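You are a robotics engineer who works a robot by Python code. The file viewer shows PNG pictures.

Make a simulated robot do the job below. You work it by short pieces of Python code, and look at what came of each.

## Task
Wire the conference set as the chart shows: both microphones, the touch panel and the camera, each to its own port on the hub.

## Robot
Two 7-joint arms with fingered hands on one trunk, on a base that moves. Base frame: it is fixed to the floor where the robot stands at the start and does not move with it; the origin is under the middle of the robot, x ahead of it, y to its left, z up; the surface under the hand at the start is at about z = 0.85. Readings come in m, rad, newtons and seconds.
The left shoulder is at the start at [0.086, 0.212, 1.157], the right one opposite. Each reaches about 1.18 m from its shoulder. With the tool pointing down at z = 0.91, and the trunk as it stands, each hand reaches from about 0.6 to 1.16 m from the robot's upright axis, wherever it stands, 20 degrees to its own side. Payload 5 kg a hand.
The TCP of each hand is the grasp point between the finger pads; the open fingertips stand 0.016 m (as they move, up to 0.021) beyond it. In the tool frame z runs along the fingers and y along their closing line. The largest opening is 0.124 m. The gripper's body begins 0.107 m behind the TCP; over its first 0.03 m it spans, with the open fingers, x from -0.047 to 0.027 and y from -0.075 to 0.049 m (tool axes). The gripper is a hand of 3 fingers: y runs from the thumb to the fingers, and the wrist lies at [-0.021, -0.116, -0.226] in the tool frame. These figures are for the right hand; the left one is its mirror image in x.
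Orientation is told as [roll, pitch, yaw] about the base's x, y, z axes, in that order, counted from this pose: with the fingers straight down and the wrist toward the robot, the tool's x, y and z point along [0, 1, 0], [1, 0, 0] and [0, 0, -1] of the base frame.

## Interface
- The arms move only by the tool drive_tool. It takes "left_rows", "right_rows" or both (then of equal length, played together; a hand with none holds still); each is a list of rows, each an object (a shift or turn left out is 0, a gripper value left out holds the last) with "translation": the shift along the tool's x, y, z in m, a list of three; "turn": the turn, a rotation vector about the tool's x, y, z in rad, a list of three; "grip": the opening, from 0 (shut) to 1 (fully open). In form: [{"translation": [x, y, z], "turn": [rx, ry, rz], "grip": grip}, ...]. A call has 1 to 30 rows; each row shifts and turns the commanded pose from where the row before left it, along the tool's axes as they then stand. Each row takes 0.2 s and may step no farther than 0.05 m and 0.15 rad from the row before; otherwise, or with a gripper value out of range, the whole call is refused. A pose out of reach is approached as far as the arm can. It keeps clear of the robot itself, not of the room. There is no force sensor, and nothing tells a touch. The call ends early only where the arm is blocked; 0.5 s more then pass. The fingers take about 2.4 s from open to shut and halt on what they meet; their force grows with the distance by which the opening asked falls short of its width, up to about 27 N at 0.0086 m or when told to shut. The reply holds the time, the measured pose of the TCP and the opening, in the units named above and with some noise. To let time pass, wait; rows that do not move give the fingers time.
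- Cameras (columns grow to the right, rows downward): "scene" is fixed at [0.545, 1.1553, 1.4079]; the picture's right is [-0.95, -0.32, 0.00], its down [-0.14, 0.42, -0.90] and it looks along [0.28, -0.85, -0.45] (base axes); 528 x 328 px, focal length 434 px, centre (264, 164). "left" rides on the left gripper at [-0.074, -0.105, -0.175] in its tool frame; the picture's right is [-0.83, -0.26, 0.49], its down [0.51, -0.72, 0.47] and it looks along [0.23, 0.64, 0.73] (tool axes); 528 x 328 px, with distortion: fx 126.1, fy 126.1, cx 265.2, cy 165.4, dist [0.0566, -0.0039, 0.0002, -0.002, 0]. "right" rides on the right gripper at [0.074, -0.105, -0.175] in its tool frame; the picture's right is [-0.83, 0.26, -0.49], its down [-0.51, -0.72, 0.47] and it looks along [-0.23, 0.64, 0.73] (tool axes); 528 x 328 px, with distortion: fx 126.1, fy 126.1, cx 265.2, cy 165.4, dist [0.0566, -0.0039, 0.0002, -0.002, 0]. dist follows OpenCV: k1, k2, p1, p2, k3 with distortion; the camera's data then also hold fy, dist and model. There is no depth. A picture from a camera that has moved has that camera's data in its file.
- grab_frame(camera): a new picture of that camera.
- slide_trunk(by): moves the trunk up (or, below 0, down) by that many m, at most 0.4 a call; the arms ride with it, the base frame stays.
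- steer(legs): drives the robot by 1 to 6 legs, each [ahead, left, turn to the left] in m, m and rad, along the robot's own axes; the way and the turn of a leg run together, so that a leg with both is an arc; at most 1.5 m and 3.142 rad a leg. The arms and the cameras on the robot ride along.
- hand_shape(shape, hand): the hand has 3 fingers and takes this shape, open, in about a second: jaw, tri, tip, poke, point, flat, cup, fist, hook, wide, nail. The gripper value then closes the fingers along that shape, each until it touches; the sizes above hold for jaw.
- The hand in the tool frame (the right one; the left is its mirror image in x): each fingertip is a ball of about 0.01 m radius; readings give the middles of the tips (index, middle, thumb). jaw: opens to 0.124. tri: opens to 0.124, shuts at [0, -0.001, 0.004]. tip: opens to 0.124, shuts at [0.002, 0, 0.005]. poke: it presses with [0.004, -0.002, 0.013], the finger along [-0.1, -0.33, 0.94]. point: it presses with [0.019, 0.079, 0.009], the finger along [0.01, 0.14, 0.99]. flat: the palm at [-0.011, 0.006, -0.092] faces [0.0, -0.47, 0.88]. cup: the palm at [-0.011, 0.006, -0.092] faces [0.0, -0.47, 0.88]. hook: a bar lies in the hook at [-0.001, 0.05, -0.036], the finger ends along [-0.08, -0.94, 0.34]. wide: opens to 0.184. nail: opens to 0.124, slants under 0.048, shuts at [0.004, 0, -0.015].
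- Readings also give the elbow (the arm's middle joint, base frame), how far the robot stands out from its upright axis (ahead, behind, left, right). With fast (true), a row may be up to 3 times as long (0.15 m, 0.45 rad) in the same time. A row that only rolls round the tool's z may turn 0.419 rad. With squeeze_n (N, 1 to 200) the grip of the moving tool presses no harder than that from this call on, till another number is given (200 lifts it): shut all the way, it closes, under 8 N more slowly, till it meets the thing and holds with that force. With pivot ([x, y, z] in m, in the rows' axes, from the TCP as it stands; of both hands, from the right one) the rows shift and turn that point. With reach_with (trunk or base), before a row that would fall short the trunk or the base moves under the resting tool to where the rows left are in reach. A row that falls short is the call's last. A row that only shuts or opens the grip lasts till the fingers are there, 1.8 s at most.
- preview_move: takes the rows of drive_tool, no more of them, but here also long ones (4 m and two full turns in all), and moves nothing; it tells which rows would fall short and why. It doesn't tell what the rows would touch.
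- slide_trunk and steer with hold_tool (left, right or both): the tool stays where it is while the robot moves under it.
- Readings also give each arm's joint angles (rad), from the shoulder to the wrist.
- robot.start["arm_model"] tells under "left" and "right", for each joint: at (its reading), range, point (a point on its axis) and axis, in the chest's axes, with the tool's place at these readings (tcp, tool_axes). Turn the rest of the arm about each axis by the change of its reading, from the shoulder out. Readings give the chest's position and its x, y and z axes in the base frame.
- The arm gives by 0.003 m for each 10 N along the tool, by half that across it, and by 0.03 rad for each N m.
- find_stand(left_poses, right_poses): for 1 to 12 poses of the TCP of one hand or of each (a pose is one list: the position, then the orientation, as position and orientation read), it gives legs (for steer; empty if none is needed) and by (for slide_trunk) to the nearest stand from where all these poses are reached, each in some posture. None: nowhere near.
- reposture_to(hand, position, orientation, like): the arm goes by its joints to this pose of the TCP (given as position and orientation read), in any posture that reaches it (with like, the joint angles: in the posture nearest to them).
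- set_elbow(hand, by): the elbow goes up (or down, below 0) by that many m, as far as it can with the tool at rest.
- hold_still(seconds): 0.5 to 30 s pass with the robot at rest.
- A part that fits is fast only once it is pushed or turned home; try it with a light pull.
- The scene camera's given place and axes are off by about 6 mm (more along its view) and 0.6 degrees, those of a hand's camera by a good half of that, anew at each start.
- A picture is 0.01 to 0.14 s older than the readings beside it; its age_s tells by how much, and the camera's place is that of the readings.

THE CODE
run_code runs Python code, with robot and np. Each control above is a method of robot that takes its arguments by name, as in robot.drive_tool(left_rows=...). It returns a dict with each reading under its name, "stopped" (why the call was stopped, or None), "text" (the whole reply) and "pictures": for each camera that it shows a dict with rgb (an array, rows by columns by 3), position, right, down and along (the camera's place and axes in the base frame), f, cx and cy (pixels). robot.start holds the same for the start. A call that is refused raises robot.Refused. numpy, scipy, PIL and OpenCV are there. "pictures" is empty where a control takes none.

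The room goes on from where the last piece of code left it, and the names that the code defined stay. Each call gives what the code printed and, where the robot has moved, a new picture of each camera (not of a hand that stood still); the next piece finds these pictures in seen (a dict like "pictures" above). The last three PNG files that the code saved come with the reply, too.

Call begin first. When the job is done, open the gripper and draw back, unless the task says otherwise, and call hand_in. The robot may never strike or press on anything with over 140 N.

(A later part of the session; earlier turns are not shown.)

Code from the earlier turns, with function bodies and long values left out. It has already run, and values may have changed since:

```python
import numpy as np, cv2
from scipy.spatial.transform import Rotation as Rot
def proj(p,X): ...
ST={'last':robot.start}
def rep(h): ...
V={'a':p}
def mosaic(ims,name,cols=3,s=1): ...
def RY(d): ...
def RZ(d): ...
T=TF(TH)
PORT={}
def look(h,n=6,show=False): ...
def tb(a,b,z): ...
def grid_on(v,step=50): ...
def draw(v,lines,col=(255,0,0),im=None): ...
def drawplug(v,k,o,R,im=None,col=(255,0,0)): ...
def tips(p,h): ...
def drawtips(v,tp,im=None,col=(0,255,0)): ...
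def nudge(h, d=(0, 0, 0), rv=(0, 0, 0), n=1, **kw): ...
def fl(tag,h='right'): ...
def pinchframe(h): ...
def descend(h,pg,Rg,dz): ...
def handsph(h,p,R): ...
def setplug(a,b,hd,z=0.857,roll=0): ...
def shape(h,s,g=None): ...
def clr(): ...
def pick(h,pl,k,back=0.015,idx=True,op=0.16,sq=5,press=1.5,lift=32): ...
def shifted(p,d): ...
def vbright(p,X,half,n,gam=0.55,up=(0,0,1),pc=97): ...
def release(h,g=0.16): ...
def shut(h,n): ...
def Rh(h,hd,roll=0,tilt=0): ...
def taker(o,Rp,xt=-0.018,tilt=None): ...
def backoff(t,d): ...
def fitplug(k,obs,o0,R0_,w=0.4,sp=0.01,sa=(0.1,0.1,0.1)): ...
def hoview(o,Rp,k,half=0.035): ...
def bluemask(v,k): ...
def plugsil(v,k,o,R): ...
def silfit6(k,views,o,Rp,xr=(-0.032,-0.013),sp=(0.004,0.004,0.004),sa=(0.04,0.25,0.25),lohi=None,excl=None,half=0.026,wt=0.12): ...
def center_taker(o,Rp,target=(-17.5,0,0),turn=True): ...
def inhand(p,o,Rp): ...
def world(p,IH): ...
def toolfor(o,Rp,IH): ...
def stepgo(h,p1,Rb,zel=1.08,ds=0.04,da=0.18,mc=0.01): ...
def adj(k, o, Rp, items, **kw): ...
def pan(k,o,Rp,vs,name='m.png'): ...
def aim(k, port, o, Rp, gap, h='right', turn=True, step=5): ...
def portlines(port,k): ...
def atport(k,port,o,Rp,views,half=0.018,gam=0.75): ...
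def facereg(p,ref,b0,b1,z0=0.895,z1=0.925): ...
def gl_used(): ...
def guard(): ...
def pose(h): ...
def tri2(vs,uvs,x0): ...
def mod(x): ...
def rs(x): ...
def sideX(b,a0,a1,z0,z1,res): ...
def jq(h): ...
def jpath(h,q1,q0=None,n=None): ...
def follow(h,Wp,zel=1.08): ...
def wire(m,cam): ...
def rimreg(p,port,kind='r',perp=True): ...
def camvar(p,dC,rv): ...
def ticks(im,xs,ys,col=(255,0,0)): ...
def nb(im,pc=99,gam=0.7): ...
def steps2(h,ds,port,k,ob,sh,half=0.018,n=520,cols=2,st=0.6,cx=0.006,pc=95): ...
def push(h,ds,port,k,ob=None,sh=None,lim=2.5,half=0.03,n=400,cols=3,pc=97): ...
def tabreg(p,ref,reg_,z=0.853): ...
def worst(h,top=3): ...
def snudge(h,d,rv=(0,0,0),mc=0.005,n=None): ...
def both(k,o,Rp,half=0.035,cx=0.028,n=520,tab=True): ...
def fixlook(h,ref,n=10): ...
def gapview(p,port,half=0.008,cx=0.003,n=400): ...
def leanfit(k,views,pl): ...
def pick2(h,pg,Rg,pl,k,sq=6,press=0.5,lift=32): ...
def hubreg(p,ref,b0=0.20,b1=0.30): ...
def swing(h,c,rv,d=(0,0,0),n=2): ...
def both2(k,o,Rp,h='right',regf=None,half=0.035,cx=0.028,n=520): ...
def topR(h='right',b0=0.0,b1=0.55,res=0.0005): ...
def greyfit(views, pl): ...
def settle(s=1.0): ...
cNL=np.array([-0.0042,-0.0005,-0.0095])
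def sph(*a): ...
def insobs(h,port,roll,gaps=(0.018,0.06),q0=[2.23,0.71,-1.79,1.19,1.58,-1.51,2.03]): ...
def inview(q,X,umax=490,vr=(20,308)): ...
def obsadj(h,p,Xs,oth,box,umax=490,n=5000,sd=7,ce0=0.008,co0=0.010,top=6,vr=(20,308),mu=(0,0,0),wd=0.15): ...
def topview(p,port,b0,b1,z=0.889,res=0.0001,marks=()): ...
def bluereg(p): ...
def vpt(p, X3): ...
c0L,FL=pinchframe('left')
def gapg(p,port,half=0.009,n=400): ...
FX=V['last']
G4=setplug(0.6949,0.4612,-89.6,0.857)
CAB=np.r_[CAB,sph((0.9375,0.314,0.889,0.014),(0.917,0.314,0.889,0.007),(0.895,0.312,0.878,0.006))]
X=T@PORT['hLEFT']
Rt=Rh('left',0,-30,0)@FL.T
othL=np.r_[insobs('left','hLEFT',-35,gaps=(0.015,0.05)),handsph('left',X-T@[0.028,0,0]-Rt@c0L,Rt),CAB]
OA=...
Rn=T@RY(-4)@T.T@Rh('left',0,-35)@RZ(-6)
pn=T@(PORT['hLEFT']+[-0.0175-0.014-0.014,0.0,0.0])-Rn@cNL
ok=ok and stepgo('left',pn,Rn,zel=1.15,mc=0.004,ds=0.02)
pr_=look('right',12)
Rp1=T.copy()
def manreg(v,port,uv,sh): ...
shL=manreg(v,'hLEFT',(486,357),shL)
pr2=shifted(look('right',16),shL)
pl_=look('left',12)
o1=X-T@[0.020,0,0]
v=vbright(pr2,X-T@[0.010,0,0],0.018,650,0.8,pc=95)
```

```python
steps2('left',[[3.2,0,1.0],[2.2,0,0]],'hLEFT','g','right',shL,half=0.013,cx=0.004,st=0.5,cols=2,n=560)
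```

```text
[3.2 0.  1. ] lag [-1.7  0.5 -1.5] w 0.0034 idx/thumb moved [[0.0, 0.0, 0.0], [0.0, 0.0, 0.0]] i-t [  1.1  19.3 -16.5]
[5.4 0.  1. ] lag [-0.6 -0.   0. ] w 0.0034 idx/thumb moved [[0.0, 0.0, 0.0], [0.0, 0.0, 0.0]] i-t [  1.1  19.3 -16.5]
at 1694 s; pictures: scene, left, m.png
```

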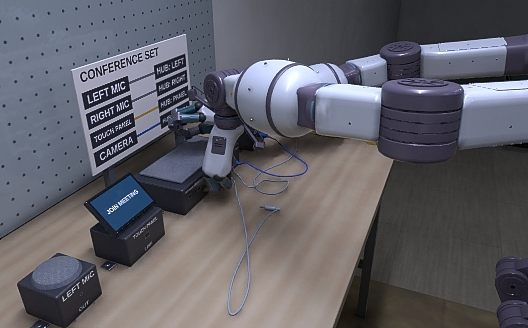

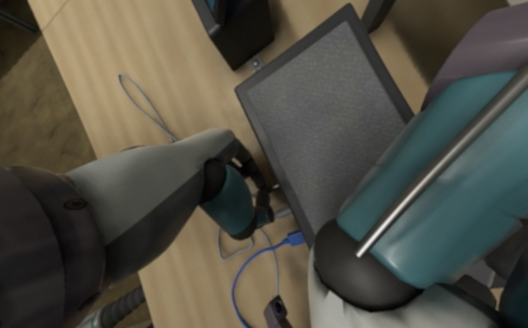

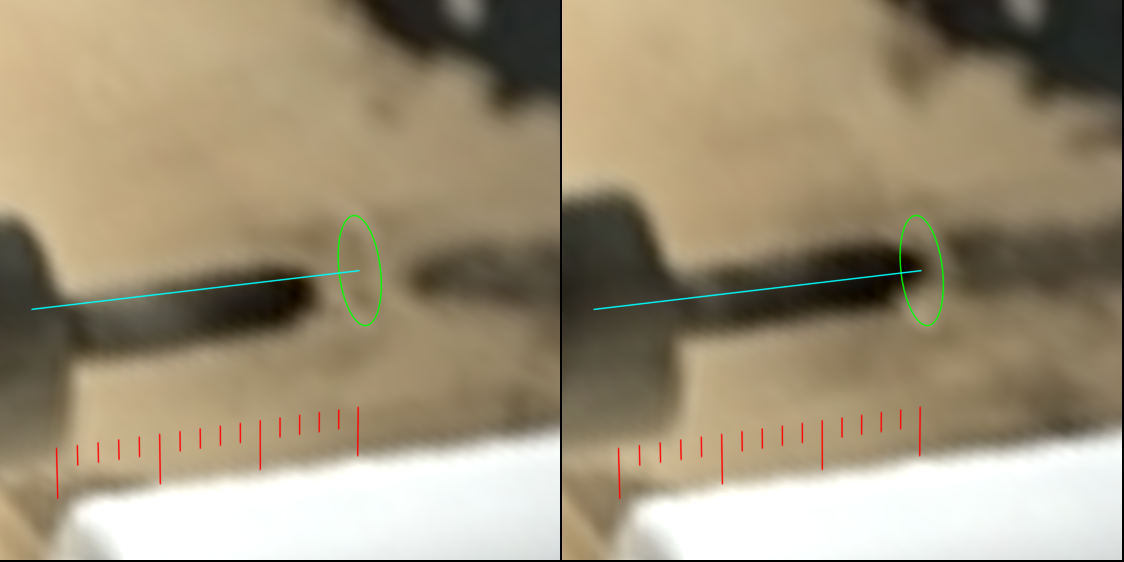

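```python
import inspect
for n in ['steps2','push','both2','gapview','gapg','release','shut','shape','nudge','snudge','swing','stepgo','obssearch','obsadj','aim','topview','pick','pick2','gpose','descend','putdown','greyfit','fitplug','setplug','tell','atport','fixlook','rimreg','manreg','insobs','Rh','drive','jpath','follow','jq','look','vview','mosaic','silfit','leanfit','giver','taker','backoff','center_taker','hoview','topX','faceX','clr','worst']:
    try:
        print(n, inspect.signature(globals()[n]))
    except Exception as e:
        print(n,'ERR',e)
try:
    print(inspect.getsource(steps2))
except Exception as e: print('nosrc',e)
print(pose('left'),pose('right'))
print(shL, X, FX if 'FX' in globals() else None)
```

```text
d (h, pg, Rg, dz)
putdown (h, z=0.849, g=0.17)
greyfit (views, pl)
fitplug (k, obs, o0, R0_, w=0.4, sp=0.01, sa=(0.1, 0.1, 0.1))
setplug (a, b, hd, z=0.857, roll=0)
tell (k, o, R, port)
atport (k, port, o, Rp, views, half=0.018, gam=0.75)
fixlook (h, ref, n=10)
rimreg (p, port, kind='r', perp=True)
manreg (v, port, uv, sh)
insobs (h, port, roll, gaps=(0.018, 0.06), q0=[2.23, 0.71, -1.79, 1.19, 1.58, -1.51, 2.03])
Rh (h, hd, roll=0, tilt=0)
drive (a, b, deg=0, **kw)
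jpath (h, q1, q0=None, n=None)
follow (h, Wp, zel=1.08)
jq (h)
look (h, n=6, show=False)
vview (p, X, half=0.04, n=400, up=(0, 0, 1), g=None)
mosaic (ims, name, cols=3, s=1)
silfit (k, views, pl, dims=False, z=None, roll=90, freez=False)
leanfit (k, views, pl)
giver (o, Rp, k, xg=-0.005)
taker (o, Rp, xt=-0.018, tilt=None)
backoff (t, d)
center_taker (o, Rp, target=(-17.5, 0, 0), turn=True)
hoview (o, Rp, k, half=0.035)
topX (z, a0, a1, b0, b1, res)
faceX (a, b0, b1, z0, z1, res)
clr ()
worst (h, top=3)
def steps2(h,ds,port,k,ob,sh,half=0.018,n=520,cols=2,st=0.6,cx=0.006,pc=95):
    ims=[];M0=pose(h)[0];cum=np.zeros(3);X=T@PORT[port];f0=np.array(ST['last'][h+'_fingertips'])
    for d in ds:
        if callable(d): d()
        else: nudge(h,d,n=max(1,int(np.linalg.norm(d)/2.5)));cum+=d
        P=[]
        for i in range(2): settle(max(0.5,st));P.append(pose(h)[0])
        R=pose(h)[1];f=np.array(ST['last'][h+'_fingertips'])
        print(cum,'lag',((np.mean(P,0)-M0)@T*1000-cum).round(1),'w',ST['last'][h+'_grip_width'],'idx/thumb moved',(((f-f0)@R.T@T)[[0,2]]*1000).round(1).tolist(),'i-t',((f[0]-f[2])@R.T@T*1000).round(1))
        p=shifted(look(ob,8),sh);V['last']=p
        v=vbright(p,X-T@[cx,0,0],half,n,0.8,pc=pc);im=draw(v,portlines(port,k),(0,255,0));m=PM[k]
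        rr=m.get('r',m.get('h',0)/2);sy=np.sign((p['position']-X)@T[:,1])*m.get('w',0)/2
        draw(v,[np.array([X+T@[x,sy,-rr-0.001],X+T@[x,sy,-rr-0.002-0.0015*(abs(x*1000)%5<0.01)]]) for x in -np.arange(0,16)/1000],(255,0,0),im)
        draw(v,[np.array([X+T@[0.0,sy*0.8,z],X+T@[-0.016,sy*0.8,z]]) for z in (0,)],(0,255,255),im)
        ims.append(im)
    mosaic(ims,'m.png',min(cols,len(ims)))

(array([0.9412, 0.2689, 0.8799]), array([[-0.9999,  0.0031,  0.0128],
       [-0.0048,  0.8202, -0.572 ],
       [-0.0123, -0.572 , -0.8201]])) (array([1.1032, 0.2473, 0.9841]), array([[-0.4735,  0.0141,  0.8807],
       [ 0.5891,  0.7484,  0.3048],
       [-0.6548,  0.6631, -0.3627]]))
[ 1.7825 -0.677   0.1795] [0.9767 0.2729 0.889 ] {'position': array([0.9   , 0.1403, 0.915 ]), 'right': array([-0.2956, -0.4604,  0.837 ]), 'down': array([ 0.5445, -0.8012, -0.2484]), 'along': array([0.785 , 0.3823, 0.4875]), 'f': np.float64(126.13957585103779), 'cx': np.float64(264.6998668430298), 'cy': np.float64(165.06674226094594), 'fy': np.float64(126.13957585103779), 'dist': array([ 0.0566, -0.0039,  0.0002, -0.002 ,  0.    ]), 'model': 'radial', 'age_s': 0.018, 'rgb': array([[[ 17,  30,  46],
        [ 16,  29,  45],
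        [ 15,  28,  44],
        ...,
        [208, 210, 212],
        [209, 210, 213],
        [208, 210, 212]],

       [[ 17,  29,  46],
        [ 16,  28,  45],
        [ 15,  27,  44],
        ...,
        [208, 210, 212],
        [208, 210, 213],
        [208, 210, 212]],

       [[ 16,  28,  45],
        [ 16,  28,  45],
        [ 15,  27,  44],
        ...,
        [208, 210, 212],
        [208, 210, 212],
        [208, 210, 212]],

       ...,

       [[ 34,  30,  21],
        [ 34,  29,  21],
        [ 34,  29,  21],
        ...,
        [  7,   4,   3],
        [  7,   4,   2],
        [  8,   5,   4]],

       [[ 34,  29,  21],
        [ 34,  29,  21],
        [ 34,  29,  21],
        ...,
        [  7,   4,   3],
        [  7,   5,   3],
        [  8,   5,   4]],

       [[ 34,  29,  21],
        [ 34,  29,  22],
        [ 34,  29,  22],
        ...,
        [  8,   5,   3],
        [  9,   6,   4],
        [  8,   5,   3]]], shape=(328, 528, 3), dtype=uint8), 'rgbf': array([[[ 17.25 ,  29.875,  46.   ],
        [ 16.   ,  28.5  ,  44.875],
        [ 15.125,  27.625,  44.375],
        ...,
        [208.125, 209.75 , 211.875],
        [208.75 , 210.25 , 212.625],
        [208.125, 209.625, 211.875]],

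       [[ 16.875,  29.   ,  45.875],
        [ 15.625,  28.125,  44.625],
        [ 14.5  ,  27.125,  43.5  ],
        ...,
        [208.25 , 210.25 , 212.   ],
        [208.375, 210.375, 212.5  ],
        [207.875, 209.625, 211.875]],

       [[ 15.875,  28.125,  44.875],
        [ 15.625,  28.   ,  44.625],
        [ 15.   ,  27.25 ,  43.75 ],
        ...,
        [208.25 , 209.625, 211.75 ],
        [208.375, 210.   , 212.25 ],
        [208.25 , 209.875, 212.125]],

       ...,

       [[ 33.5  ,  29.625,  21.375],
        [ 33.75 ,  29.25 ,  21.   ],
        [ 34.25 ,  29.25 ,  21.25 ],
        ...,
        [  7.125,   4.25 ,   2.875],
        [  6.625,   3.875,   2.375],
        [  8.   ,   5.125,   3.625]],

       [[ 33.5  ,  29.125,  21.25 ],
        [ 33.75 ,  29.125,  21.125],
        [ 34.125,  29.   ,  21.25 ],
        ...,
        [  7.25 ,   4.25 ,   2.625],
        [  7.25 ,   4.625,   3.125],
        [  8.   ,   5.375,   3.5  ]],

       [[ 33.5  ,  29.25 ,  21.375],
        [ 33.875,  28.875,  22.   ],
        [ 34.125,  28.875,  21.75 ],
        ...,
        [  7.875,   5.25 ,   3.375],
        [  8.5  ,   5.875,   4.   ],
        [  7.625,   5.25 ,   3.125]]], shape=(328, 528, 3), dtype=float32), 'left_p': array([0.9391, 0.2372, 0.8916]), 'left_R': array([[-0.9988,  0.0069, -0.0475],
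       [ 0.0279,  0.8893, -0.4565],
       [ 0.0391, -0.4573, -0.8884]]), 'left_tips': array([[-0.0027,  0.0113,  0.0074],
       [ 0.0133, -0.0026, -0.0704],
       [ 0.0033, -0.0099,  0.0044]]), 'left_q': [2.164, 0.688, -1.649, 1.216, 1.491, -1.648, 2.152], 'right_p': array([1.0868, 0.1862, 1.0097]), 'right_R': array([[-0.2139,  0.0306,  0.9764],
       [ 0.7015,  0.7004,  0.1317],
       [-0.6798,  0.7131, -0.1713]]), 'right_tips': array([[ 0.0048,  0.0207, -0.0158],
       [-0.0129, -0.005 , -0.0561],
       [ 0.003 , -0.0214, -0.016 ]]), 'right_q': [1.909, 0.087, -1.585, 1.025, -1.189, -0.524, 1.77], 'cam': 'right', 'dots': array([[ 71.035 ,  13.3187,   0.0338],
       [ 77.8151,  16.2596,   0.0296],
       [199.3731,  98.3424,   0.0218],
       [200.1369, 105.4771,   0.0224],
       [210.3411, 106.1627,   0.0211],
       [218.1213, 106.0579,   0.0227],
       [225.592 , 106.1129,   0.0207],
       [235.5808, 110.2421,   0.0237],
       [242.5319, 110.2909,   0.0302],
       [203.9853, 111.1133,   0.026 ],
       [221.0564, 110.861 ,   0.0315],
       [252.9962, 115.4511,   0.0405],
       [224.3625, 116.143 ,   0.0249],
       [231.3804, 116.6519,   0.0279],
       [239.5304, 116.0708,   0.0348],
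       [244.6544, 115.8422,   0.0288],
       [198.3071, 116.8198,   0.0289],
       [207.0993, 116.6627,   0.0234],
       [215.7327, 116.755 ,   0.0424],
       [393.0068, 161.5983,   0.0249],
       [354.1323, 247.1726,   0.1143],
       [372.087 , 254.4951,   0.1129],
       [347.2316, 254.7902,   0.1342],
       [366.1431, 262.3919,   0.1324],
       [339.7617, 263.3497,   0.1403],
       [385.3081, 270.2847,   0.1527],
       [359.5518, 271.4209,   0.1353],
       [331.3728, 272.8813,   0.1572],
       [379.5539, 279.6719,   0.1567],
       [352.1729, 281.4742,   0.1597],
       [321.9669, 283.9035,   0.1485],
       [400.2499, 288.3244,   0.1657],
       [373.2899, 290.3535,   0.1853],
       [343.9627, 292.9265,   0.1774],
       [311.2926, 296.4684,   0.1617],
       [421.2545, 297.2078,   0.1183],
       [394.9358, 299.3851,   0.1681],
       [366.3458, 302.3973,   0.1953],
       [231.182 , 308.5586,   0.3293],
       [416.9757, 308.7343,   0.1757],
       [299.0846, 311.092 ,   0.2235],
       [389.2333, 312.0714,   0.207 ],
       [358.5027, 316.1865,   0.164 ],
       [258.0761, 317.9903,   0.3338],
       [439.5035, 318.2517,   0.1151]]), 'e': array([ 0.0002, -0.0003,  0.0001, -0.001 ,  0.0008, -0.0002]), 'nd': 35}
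at 1694 s; pictures: none, as the robot has not moved
```

```python
steps2('left',[[2.5,0,0],[2,0,0],lambda: shut('left',12),[2.5,0,-0.3],[2.5,0,0],[2,0,0]],'hLEFT','g','right',shL,half=0.016,cx=0.008,st=0.5,cols=3,n=420)
```

```text
[2.5 0.  0. ] lag [0.1 1.3 0.5] w 0.0051 idx/thumb moved [[0.2, 0.7, 2.0], [0.1, -0.4, 1.6]] i-t [  1.2  20.4 -16.1]
[4.5 0.  0. ] lag [-1.5  1.7  0.3] w 0.0052 idx/thumb moved [[0.2, 0.7, 2.0], [0.1, -0.4, 1.6]] i-t [  1.2  20.4 -16.1]
[4.5 0.  0. ] lag [-1.6  1.8  0.4] w 0.004 idx/thumb moved [[1.2, 1.3, 2.1], [-0.0, 1.4, 1.2]] i-t [  2.3  19.2 -15.6]
[ 7.   0.  -0.3] lag [-2.7  2.5 -0.2] w 0.004 idx/thumb moved [[1.2, 1.3, 2.1], [-0.5, 0.3, 1.6]] i-t [  2.7  20.2 -15.9]
[ 9.5  0.  -0.3] lag [-2.2  1.8 -1.3] w 0.004 idx/thumb moved [[1.2, 1.3, 2.1], [-0.4, 0.3, 1.6]] i-t [  2.6  20.2 -16.1]
[11.5  0.  -0.3] lag [-3.1  1.8  0.1] w 0.0045 idx/thumb moved [[1.2, 1.3, 2.1], [1.1, 0.7, 0.9]] i-t [  1.   19.8 -15.4]
at 1704 s; pictures: scene, left, m.png
```

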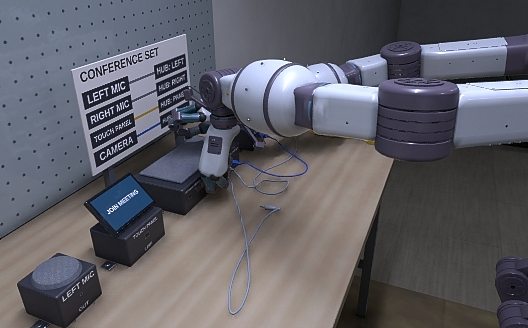

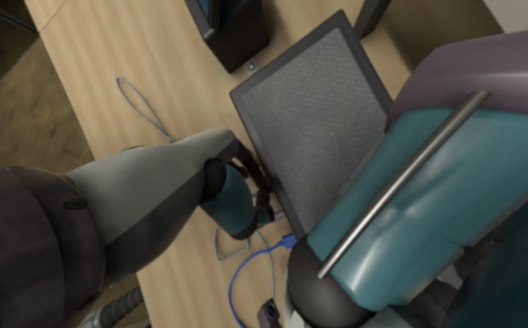

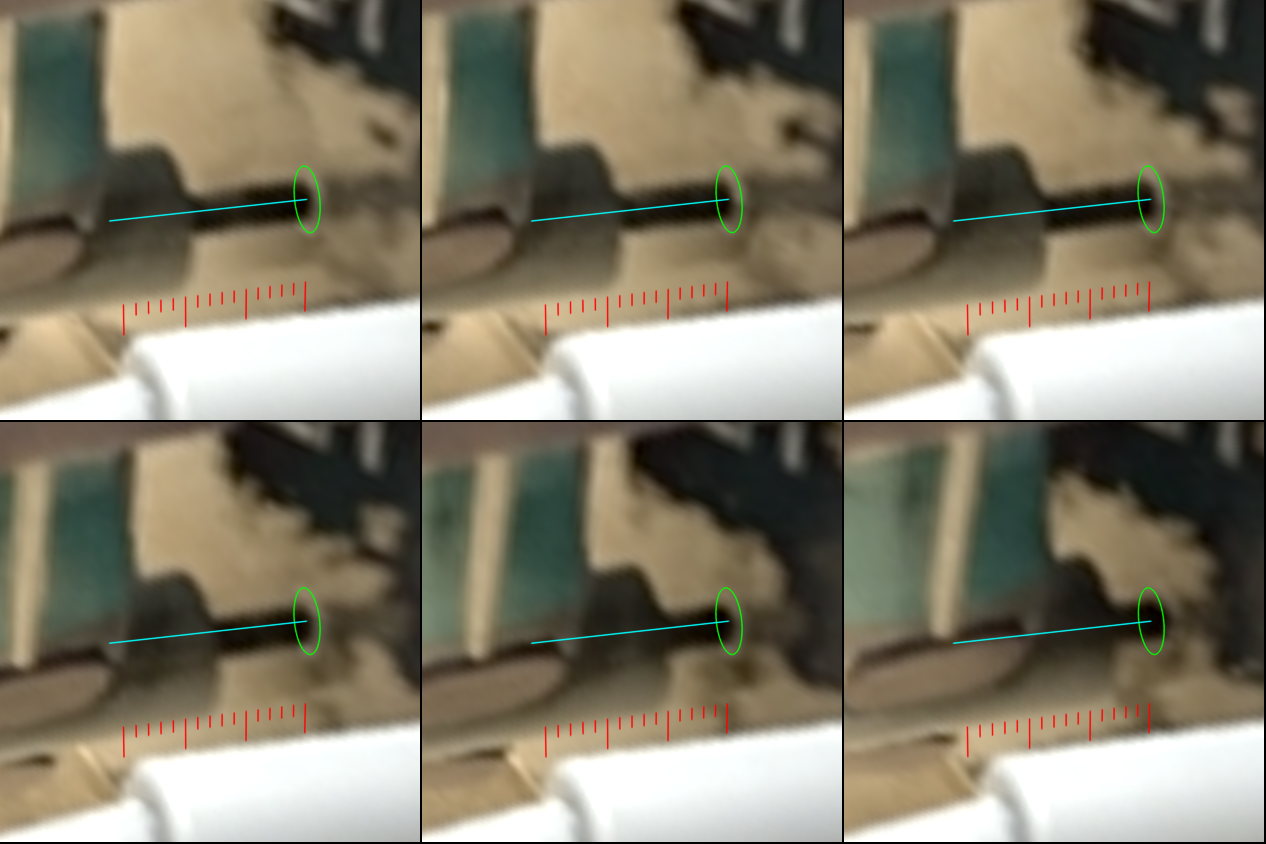

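```python
steps2('left',[[1.0,0,0],[-2,0,0],lambda: release('left',0.19)],'hLEFT','g','right',shL,half=0.016,cx=0.008,st=0.5,cols=3,n=420)
print(clr())
```

```text
[1. 0. 0.] lag [-1.   0.1  0. ] w 0.0045 idx/thumb moved [[0.0, 0.0, 0.0], [0.0, 0.0, 0.0]] i-t [  1.   19.8 -15.4]
[-1.  0.  0.] lag [ 0.7 -1.1 -1.5] w 0.0046 idx/thumb moved [[-0.3, -1.3, 0.1], [0.0, 0.0, 0.0]] i-t [  0.8  18.5 -15.3]
[-1.  0.  0.] lag [ 1.2  0.  -0.3] w 0.0247 idx/thumb moved [[-3.4, 8.0, -6.9], [-0.9, -6.8, 4.4]] i-t [ -1.4  34.6 -26.7]
clear env L 0.004/0.102 R 0.017/0.024  LR 0.025
None
at 1712 s; pictures: scene, left, m.png
```

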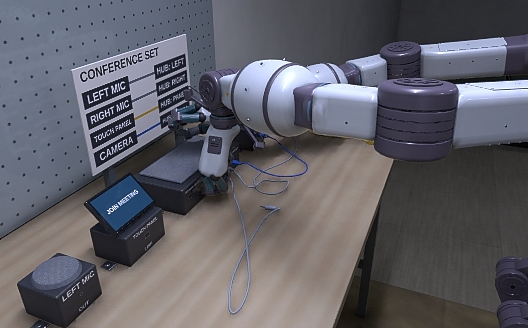

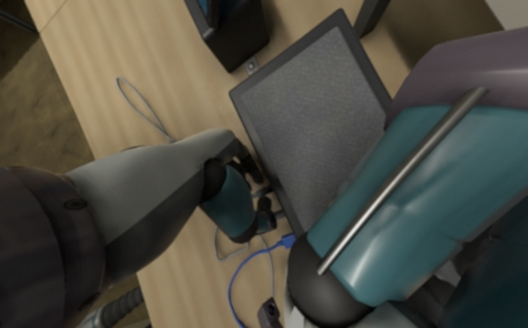

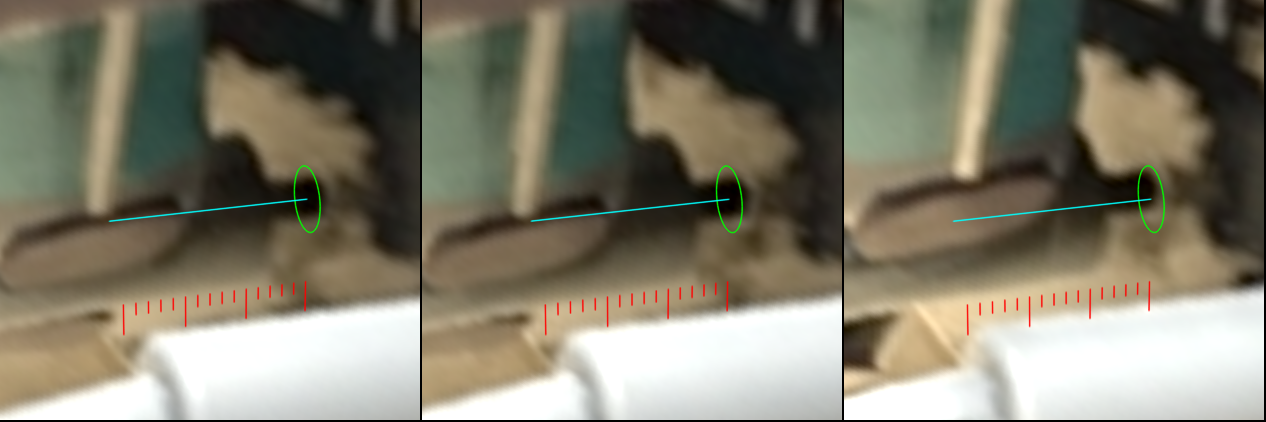

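```python
p,R=pose('left');d=(-R[:,2]*0.035)@T*1000+np.array([-3,0,0]);print(d)
print(snudge('left',d,mc=0.003));settle(0.5);clr()
nudge('left',[-12,0,0],n=2);settle(0.5)
shape('left','tip',0.15);clr()
c0L_,FL_=pinchframe('left');print(c0L_,c0L,np.degrees(Rot.from_matrix(FL_@FL.T).as_rotvec()))
FX=shifted(look('right',10),shL)
pr=FX
mosaic([gapg(pr,'hLEFT'),vbright(pr,T@(PORT['hLEFT']+[-0.02,0,0]),0.035,400,0.7,pc=97)],'m.png',2)
```

```text
[-4.9082 20.0752 28.6067]
True
clear env L 0.009/0.132 R 0.017/0.024  LR 0.047
tip 1720.0 w 0.0196 gap 38.3 [[-2.5, 18.6, 4.9], [12.9, -4.0, -55.9], [-0.5, -19.6, 3.8]]
clear env L 0.021/0.138 R 0.017/0.024  LR 0.056
[-0.0015 -0.0004  0.0044] [-0.0015 -0.0004  0.0044] [0. 0. 0.]
at 1720 s; pictures: scene, left, m.png
```

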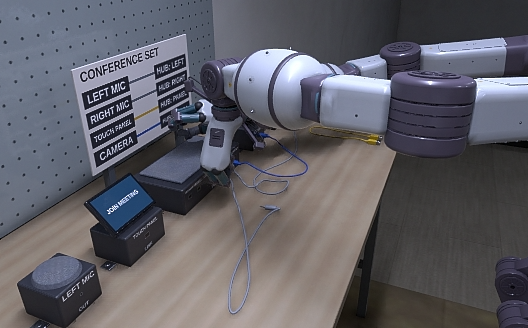

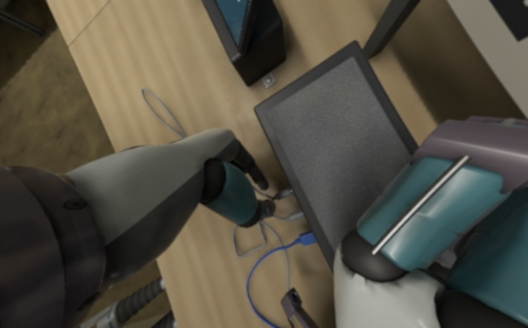

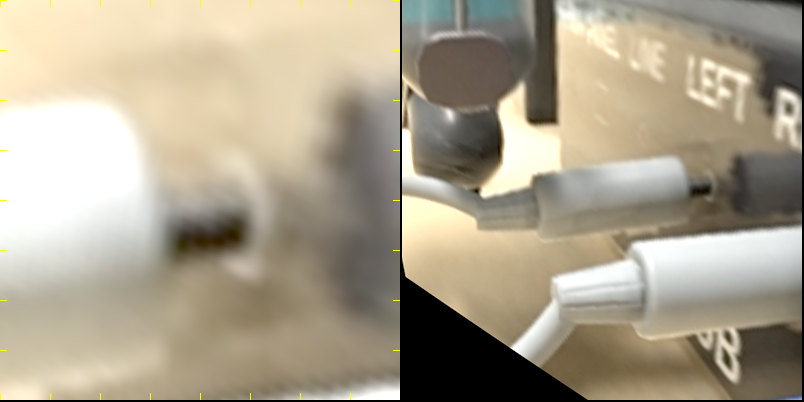

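```python
pl_=look('left',8)
tp=tips(pl_,'left');print((tp@T).round(4))
c=T@(PORT['hLEFT']+[-0.05,0,0.005])
mosaic([drawtips(vbright(FX,c,0.06,560,0.7,pc=97),tp),drawtips(vbright(pl_,c,0.06,560,0.7,pc=97),tp)],'m.png',2)
```

```text
[[0.9087 0.3813 0.8939]
 [0.8916 0.3964 0.9565]
 [0.9093 0.3506 0.9168]]
at 1720 s; pictures: m.png
```

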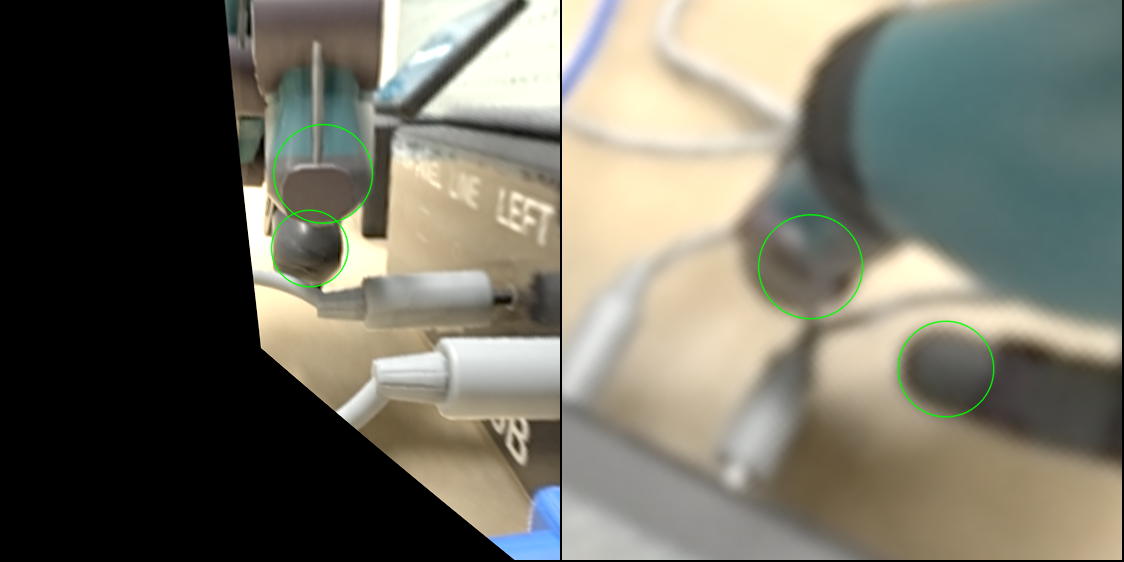

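```python
gap=0.0045
Rn=Rh('left',0,-30,0)@FL.T;pn=T@(PORT['hLEFT']+[-gap-0.0265-0.0085,0,0])-Rn@c0L
p,R=pose('left');print(((pn-p)@T*1000).round(1))
stepgo('left',pn-Rn[:,2]*0.012,Rn,mc=0.003);clr()
descend('left',pn,Rn,0);clr()
oP=T@(PORT['hLEFT']+[-gap,0,0]);RP=T.copy()
_=both2('g',oP,RP,h='left')
```

```text
[  2.5 -13.4 -15.9]
left [0.937  0.2814 0.9035] [ 1.9 27.4 89.5] w 0.0195 elb [0.5296 0.4851 1.1977] q [2.272, 0.744, -1.81, 1.236, 1.583, -1.576, 2.11]
clear env L 0.016/0.131 R 0.017/0.024  LR 0.034
descend 0 [-1.4  1.8  0.8] [-0.15 -0.1  -0.16]
clear env L 0.019/0.122 R 0.017/0.024  LR 0.024
tips-plug [[-36.7, 18.5, -8.5], [-36.1, -15.0, 10.2]]
at 1723 s; pictures: scene, left, m.png
```

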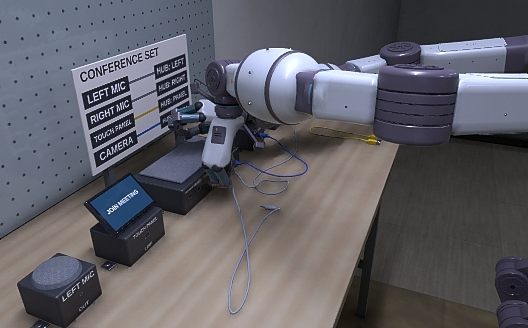

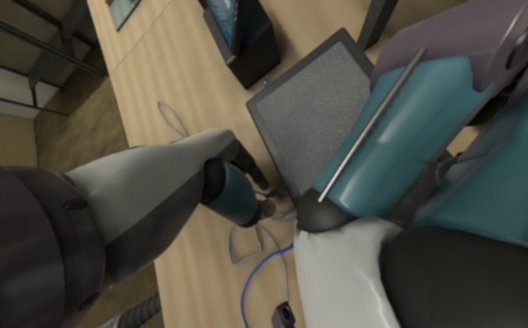

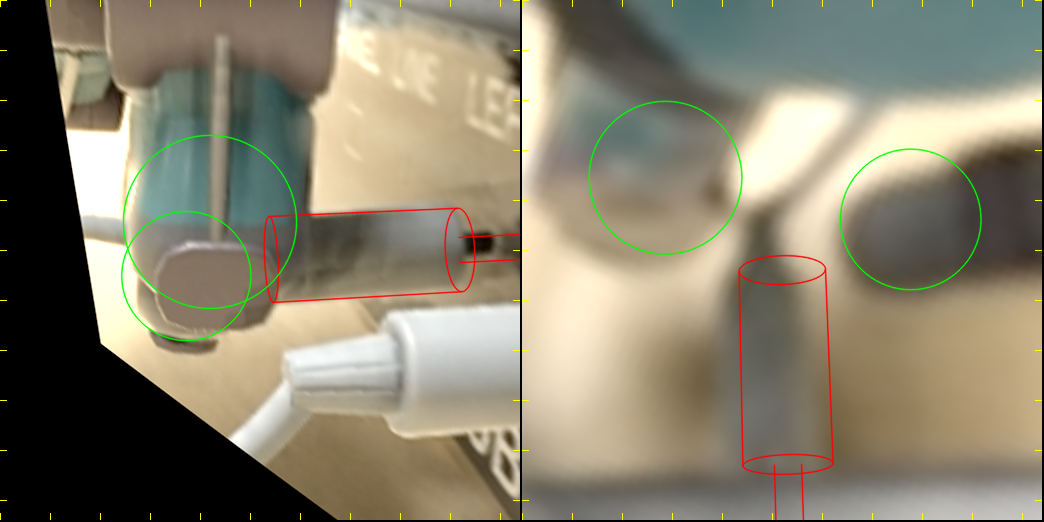

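```python
nudge('left',[1.5,-3.5,-0.8]);settle(0.8);clr()
_=both2('g',oP,RP,h='left')
```

```text
clear env L 0.016/0.120 R 0.017/0.024  LR 0.022
tips-plug [[-34.3, 14.4, -9.5], [-33.8, -19.1, 9.2]]
at 1725 s; pictures: scene, left, m.png
```

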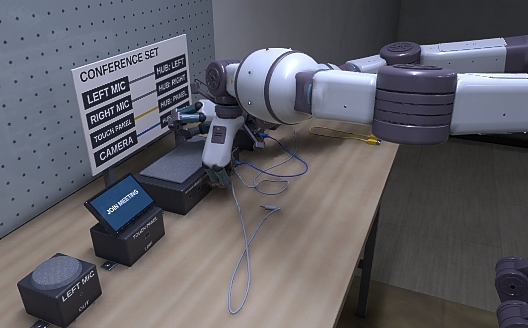

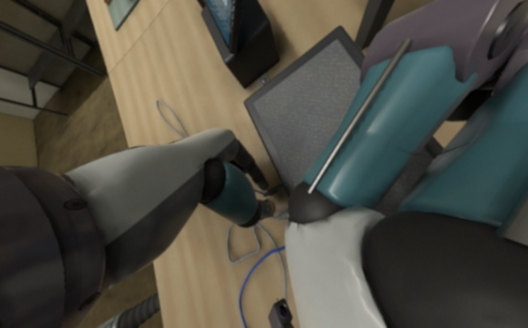

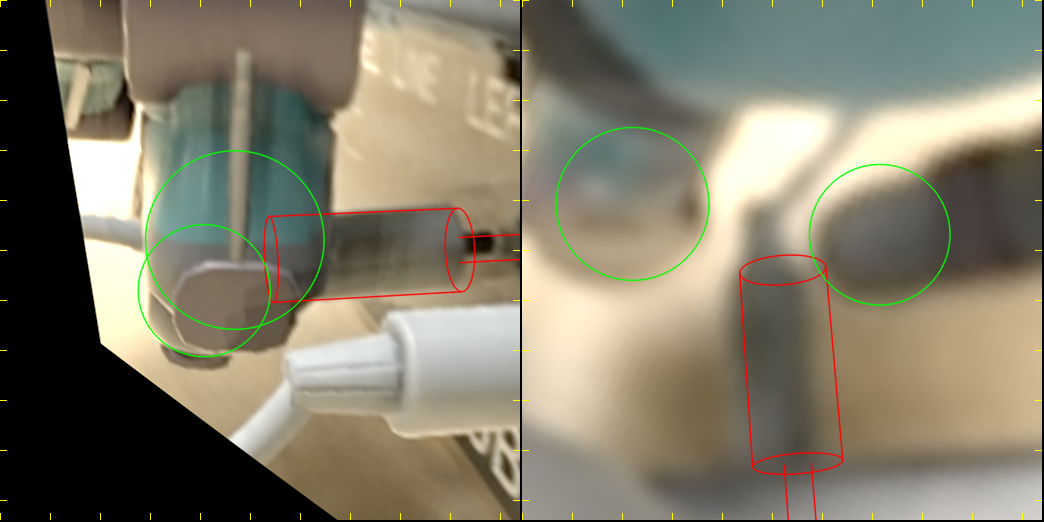

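```python
nudge('left',[-1.0,0.7,0.3]);settle(0.5)
shut('left',7);fl('shut','left')
def pushg(h,ds,port,ob,ref,lim=3.0,cols=3,half=0.009):
    ims=[];P=[]
    for i in range(2): settle(0.5);P.append(pose(h)[0])
    M0=np.mean(P,0);cum=np.zeros(3);f0=np.array(ST['last'][h+'_fingertips'])
    for d in ds:
        if callable(d): d()
        else: nudge(h,d,n=max(1,int(np.linalg.norm(d)/2.5)));cum+=d
        P=[]
        for i in range(2): settle(0.5);P.append(pose(h)[0])
        R=pose(h)[1];f=np.array(ST['last'][h+'_fingertips']);mv=((f-f0)@R.T@T)[[0,2]]*1000
        print(cum,'lag',((np.mean(P,0)-M0)@T*1000-cum).round(1),'w',ST['last'][h+'_grip_width'],'idx/thumb moved',mv.round(1).tolist(),'i-t',((f[0]-f[2])@R.T@T*1000).round(1))
        p=fixlook(ob,ref,8);V['last']=p;ims.append(gapg(p,port,half))
        if np.abs(mv).max()>lim: print('fingers give: stop');break
    mosaic(ims,'m.png',min(cols,len(ims)))
pushg('left',[[0,0,0.01],[3,0,0],[3,0,0],[2,0,0],[2,0,0],[1.5,0,0]],'hLEFT','right',FX)
```

```text
shut 1728.0 w 0.0007 gap 22.4 [[-3.7, 11.0, 5.3], [12.5, -4.3, -67.9], [-0.6, -11.2, 4.2]]
[0.   0.   0.01] lag [ 0.  -0.1 -0. ] w 0.0007 idx/thumb moved [[0.0, 0.0, 0.0], [0.0, 0.0, 0.0]] i-t [  1.4  20.  -11.3]
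[3.   0.   0.01] lag [-2.5 -0.8 -0.6] w 0.0007 idx/thumb moved [[0.0, 0.0, 0.0], [-1.4, -0.5, 0.3]] i-t [  2.7  20.5 -11.5]
[6.   0.   0.01] lag [-3.3  1.1 -0. ] w 0.0007 idx/thumb moved [[-0.0, 0.6, 0.3], [-2.8, 1.2, 0.1]] i-t [  4.1  19.5 -11. ]
[8.   0.   0.01] lag [-3.9  0.7 -0.9] w 0.0006 idx/thumb moved [[-0.2, -0.4, -1.0], [-4.4, 1.4, -0.6]] i-t [  5.5  18.2 -11.7]
fingers give: stop
at 1735 s; pictures: scene, left, m.png
```

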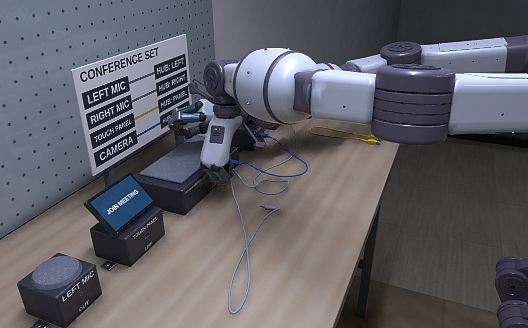

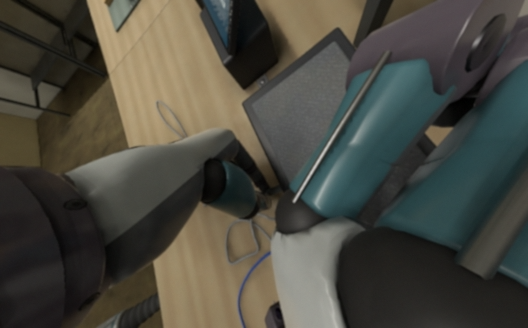

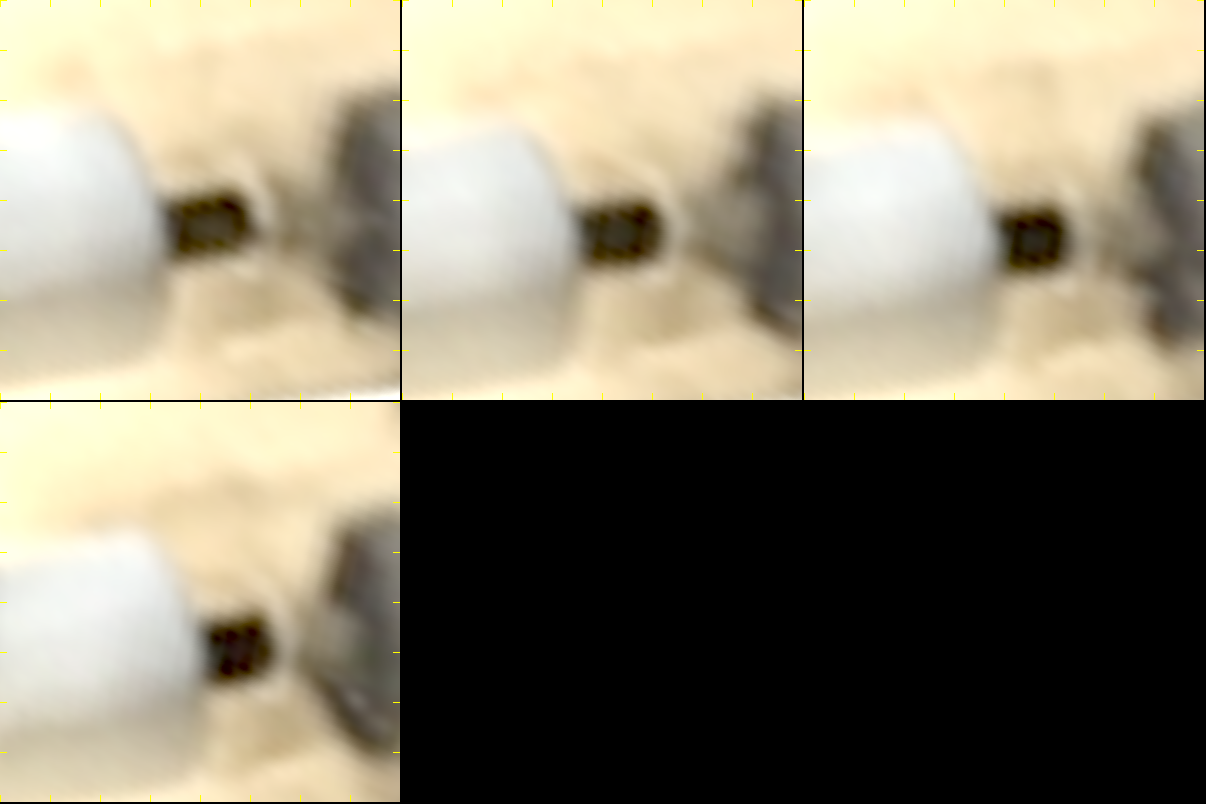

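```python
rep('right');print(np.mean([ (settle(0.5),pose('right')[0])[1] for i in range(3)],0).round(4),pose('right')[1].round(4));clr();print(ST['last']['right_fingertips'])
p1=fixlook('right',FX,8)
nudge('left',[-6,0,0],n=2);settle(1);fl('eased','left')
print(np.mean([ (settle(0.5),pose('right')[0])[1] for i in range(3)],0).round(4),pose('right')[1].round(4));clr();print(ST['last']['right_fingertips'])
p2=fixlook('right',FX,8)
c=T@(PORT['hLEFT']+[-0.02,0,0])
mosaic([grid_on(vbright(q,c,0.035,420,0.7,pc=97)) for q in (FX,p1,p2)],'m.png',3)
```

```text
right [1.1019 0.2484 0.9848] [-61.1 -41.6  88.9] w 0.0232 elb [ 0.5713 -0.1871  1.0907] q [2.009, -0.042, -1.73, 0.782, -1.641, -0.311, 2.508]
[1.1019 0.2484 0.9848] [[-0.472   0.0126  0.8815]
 [ 0.5897  0.7477  0.3051]
 [-0.6553  0.6639 -0.3604]]
clear env L 0.012/0.119 R 0.018/0.024  LR 0.020
[[0.0048, 0.0207, -0.0158], [-0.0129, -0.005, -0.0561], [0.003, -0.0214, -0.016]]
eased 1738.0 w 0.0 gap 23.1 [[-3.1, 11.3, 6.2], [12.4, -4.3, -64.7], [1.4, -11.3, 4.3]]
[1.1037 0.2487 0.9834] [[-0.4744  0.0141  0.8802]
 [ 0.5895  0.7477  0.3057]
 [-0.6538  0.6639 -0.363 ]]
clear env L 0.015/0.120 R 0.016/0.024  LR 0.023
[[0.0048, 0.0207, -0.0158], [-0.0129, -0.005, -0.0561], [0.003, -0.0214, -0.016]]
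at 1739 s; pictures: scene, m.png
```

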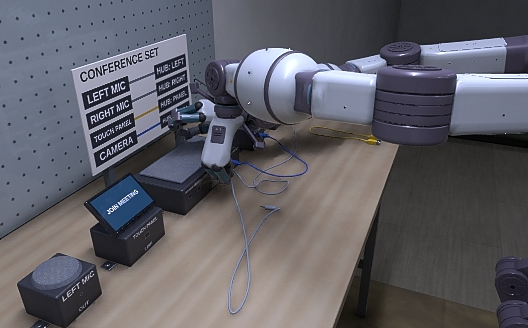

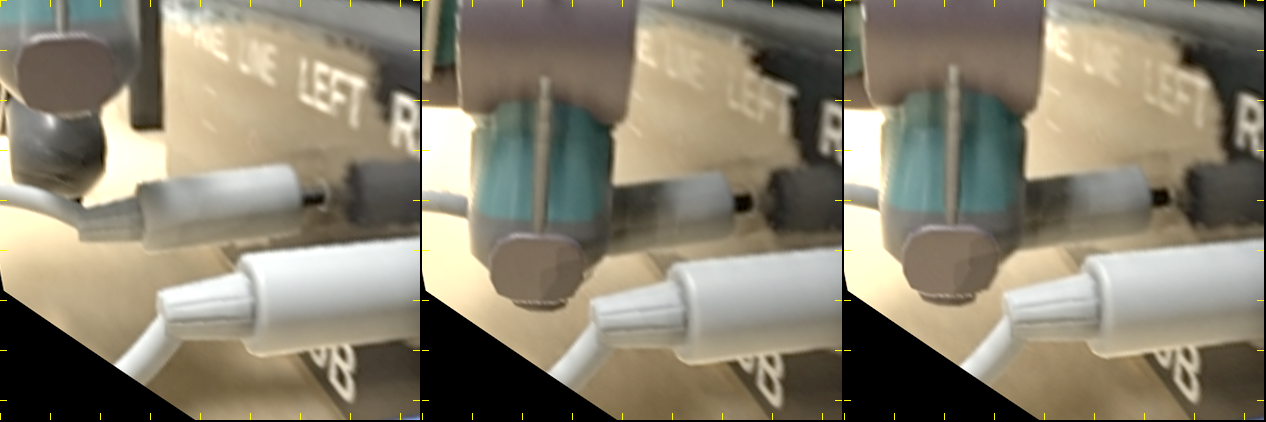

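```python
pl1=look('left',12)
oP=T@(PORT['hLEFT']+[-0.0033,0,0]);tp=tips(pl1,'left');print(((tp-oP)@T*1000).round(1))
im1=topview(pl1,'hLEFT',0.325,0.381,marks=[0.353,0.35])
release('left',0.15)
pl2=look('left',12);tp=tips(pl2,'left');print(((tp-oP)@T*1000).round(1))
im2=topview(pl2,'hLEFT',0.325,0.381,marks=[0.353,0.35])
mosaic([im1,im2],'m.png',2)
p2=fixlook('right',FX,8);mosaic([gapg(p2,'hLEFT'),grid_on(vbright(p2,c,0.035,400,0.7,pc=97))],'m2.png',2)
```

```text
[[-33.1   8.2  -7.3]
 [-47.6  26.   63.3]
 [-36.1 -11.3   4.9]]
[[-33.5  14.4 -11.5]
 [-47.8  21.8  56.2]
 [-33.  -19.9   9.1]]
at 1743 s; pictures: scene, left, m.png, m2.png
```

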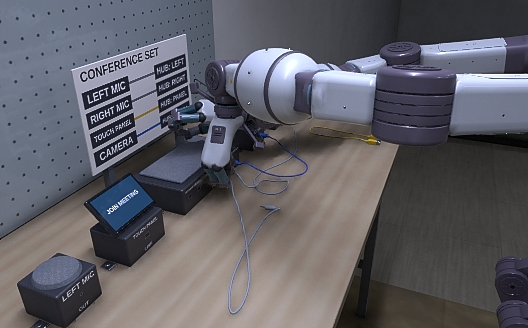

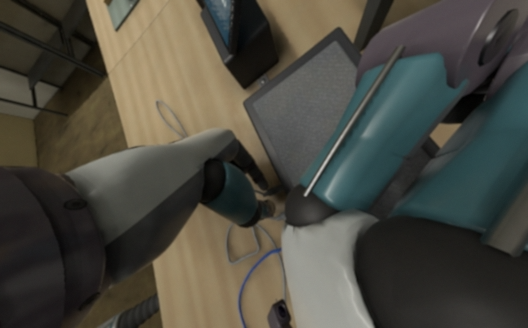

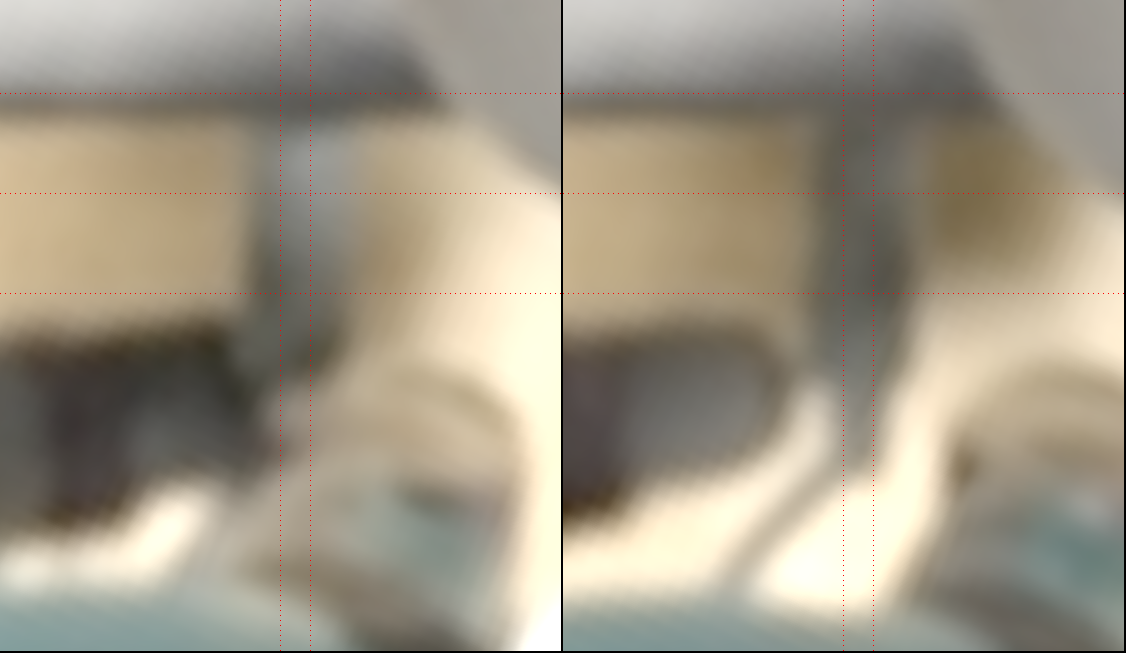

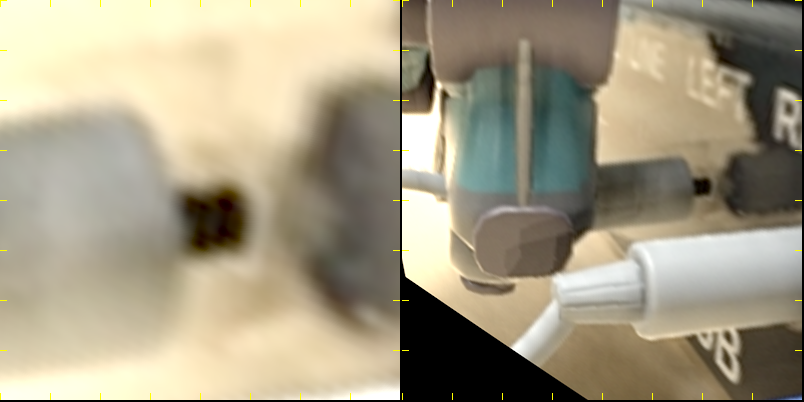

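```python
nudge('left',[-1.5,0.3,1.0]);settle(0.5)
shut('left',8);fl('shut','left')
def pushg(h,ds,port,ob,sh,lim=3.0,cols=3,half=0.009):
    ims=[];P=[]
    for i in range(2): settle(0.5);P.append(pose(h)[0])
    M0=np.mean(P,0);cum=np.zeros(3);f0=np.array(ST['last'][h+'_fingertips'])
    for d in ds:
        if callable(d): d()
        else: nudge(h,d,n=max(1,int(np.linalg.norm(d)/2.5)));cum+=d
        P=[]
        for i in range(2): settle(0.5);P.append(pose(h)[0])
        R=pose(h)[1];f=np.array(ST['last'][h+'_fingertips']);mv=((f-f0)@R.T@T)[[0,2]]*1000
        print(cum,'lag',((np.mean(P,0)-M0)@T*1000-cum).round(1),'w',ST['last'][h+'_grip_width'],'idx/thumb moved',mv.round(1).tolist(),'i-t',((f[0]-f[2])@R.T@T*1000).round(1))
        p=shifted(look(ob,8),sh);V['last']=p;ims.append(gapg(p,port,half))
        if np.abs(mv).max()>lim: print('fingers give: stop');break
    mosaic(ims,'m.png',min(cols,len(ims)))
pushg('left',[[0,0,0.01],[4,0,0],[3,0,0],[2,0,0],[2,0,0],[1.5,0,0]],'hLEFT','right',shL,lim=5.5)
```

```text
shut 1746.3 w 0.0 gap 20.5 [[-3.1, 6.6, 5.0], [13.0, -4.4, -70.9], [-0.5, -13.7, 4.6]]
[0.   0.   0.01] lag [-0.  -0.1 -0. ] w 0.0 idx/thumb moved [[0.0, 0.0, 0.0], [0.0, 0.0, 0.0]] i-t [ 1.2 18.  -9.7]
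[4.   0.   0.01] lag [-2.2  0.8 -0.5] w 0.0 idx/thumb moved [[0.5, -0.1, -1.2], [-1.0, -1.3, -0.6]] i-t [  2.7  19.2 -10.3]
[7.   0.   0.01] lag [-2.5  1.3  1.2] w 0.0 idx/thumb moved [[0.5, -0.1, -1.2], [-1.1, 0.2, 0.4]] i-t [  2.7  17.6 -11.3]
[9.   0.   0.01] lag [-2.3  0.7  0.7] w 0.0 idx/thumb moved [[0.5, -0.1, -1.2], [-1.1, 0.2, 0.4]] i-t [  2.7  17.6 -11.3]
[11.    0.    0.01] lag [-4.7  1.3  1.3] w 0.0 idx/thumb moved [[-0.6, 0.8, -1.0], [-1.2, 0.3, 0.3]] i-t [  1.7  18.5 -11. ]
[12.5   0.    0.01] lag [-5.8  1.   1.4] w 0.0 idx/thumb moved [[-0.6, 0.8, -1.0], [-2.6, 0.5, 0.1]] i-t [  3.2  18.3 -10.8]
at 1756 s; pictures: scene, left, m.png
```

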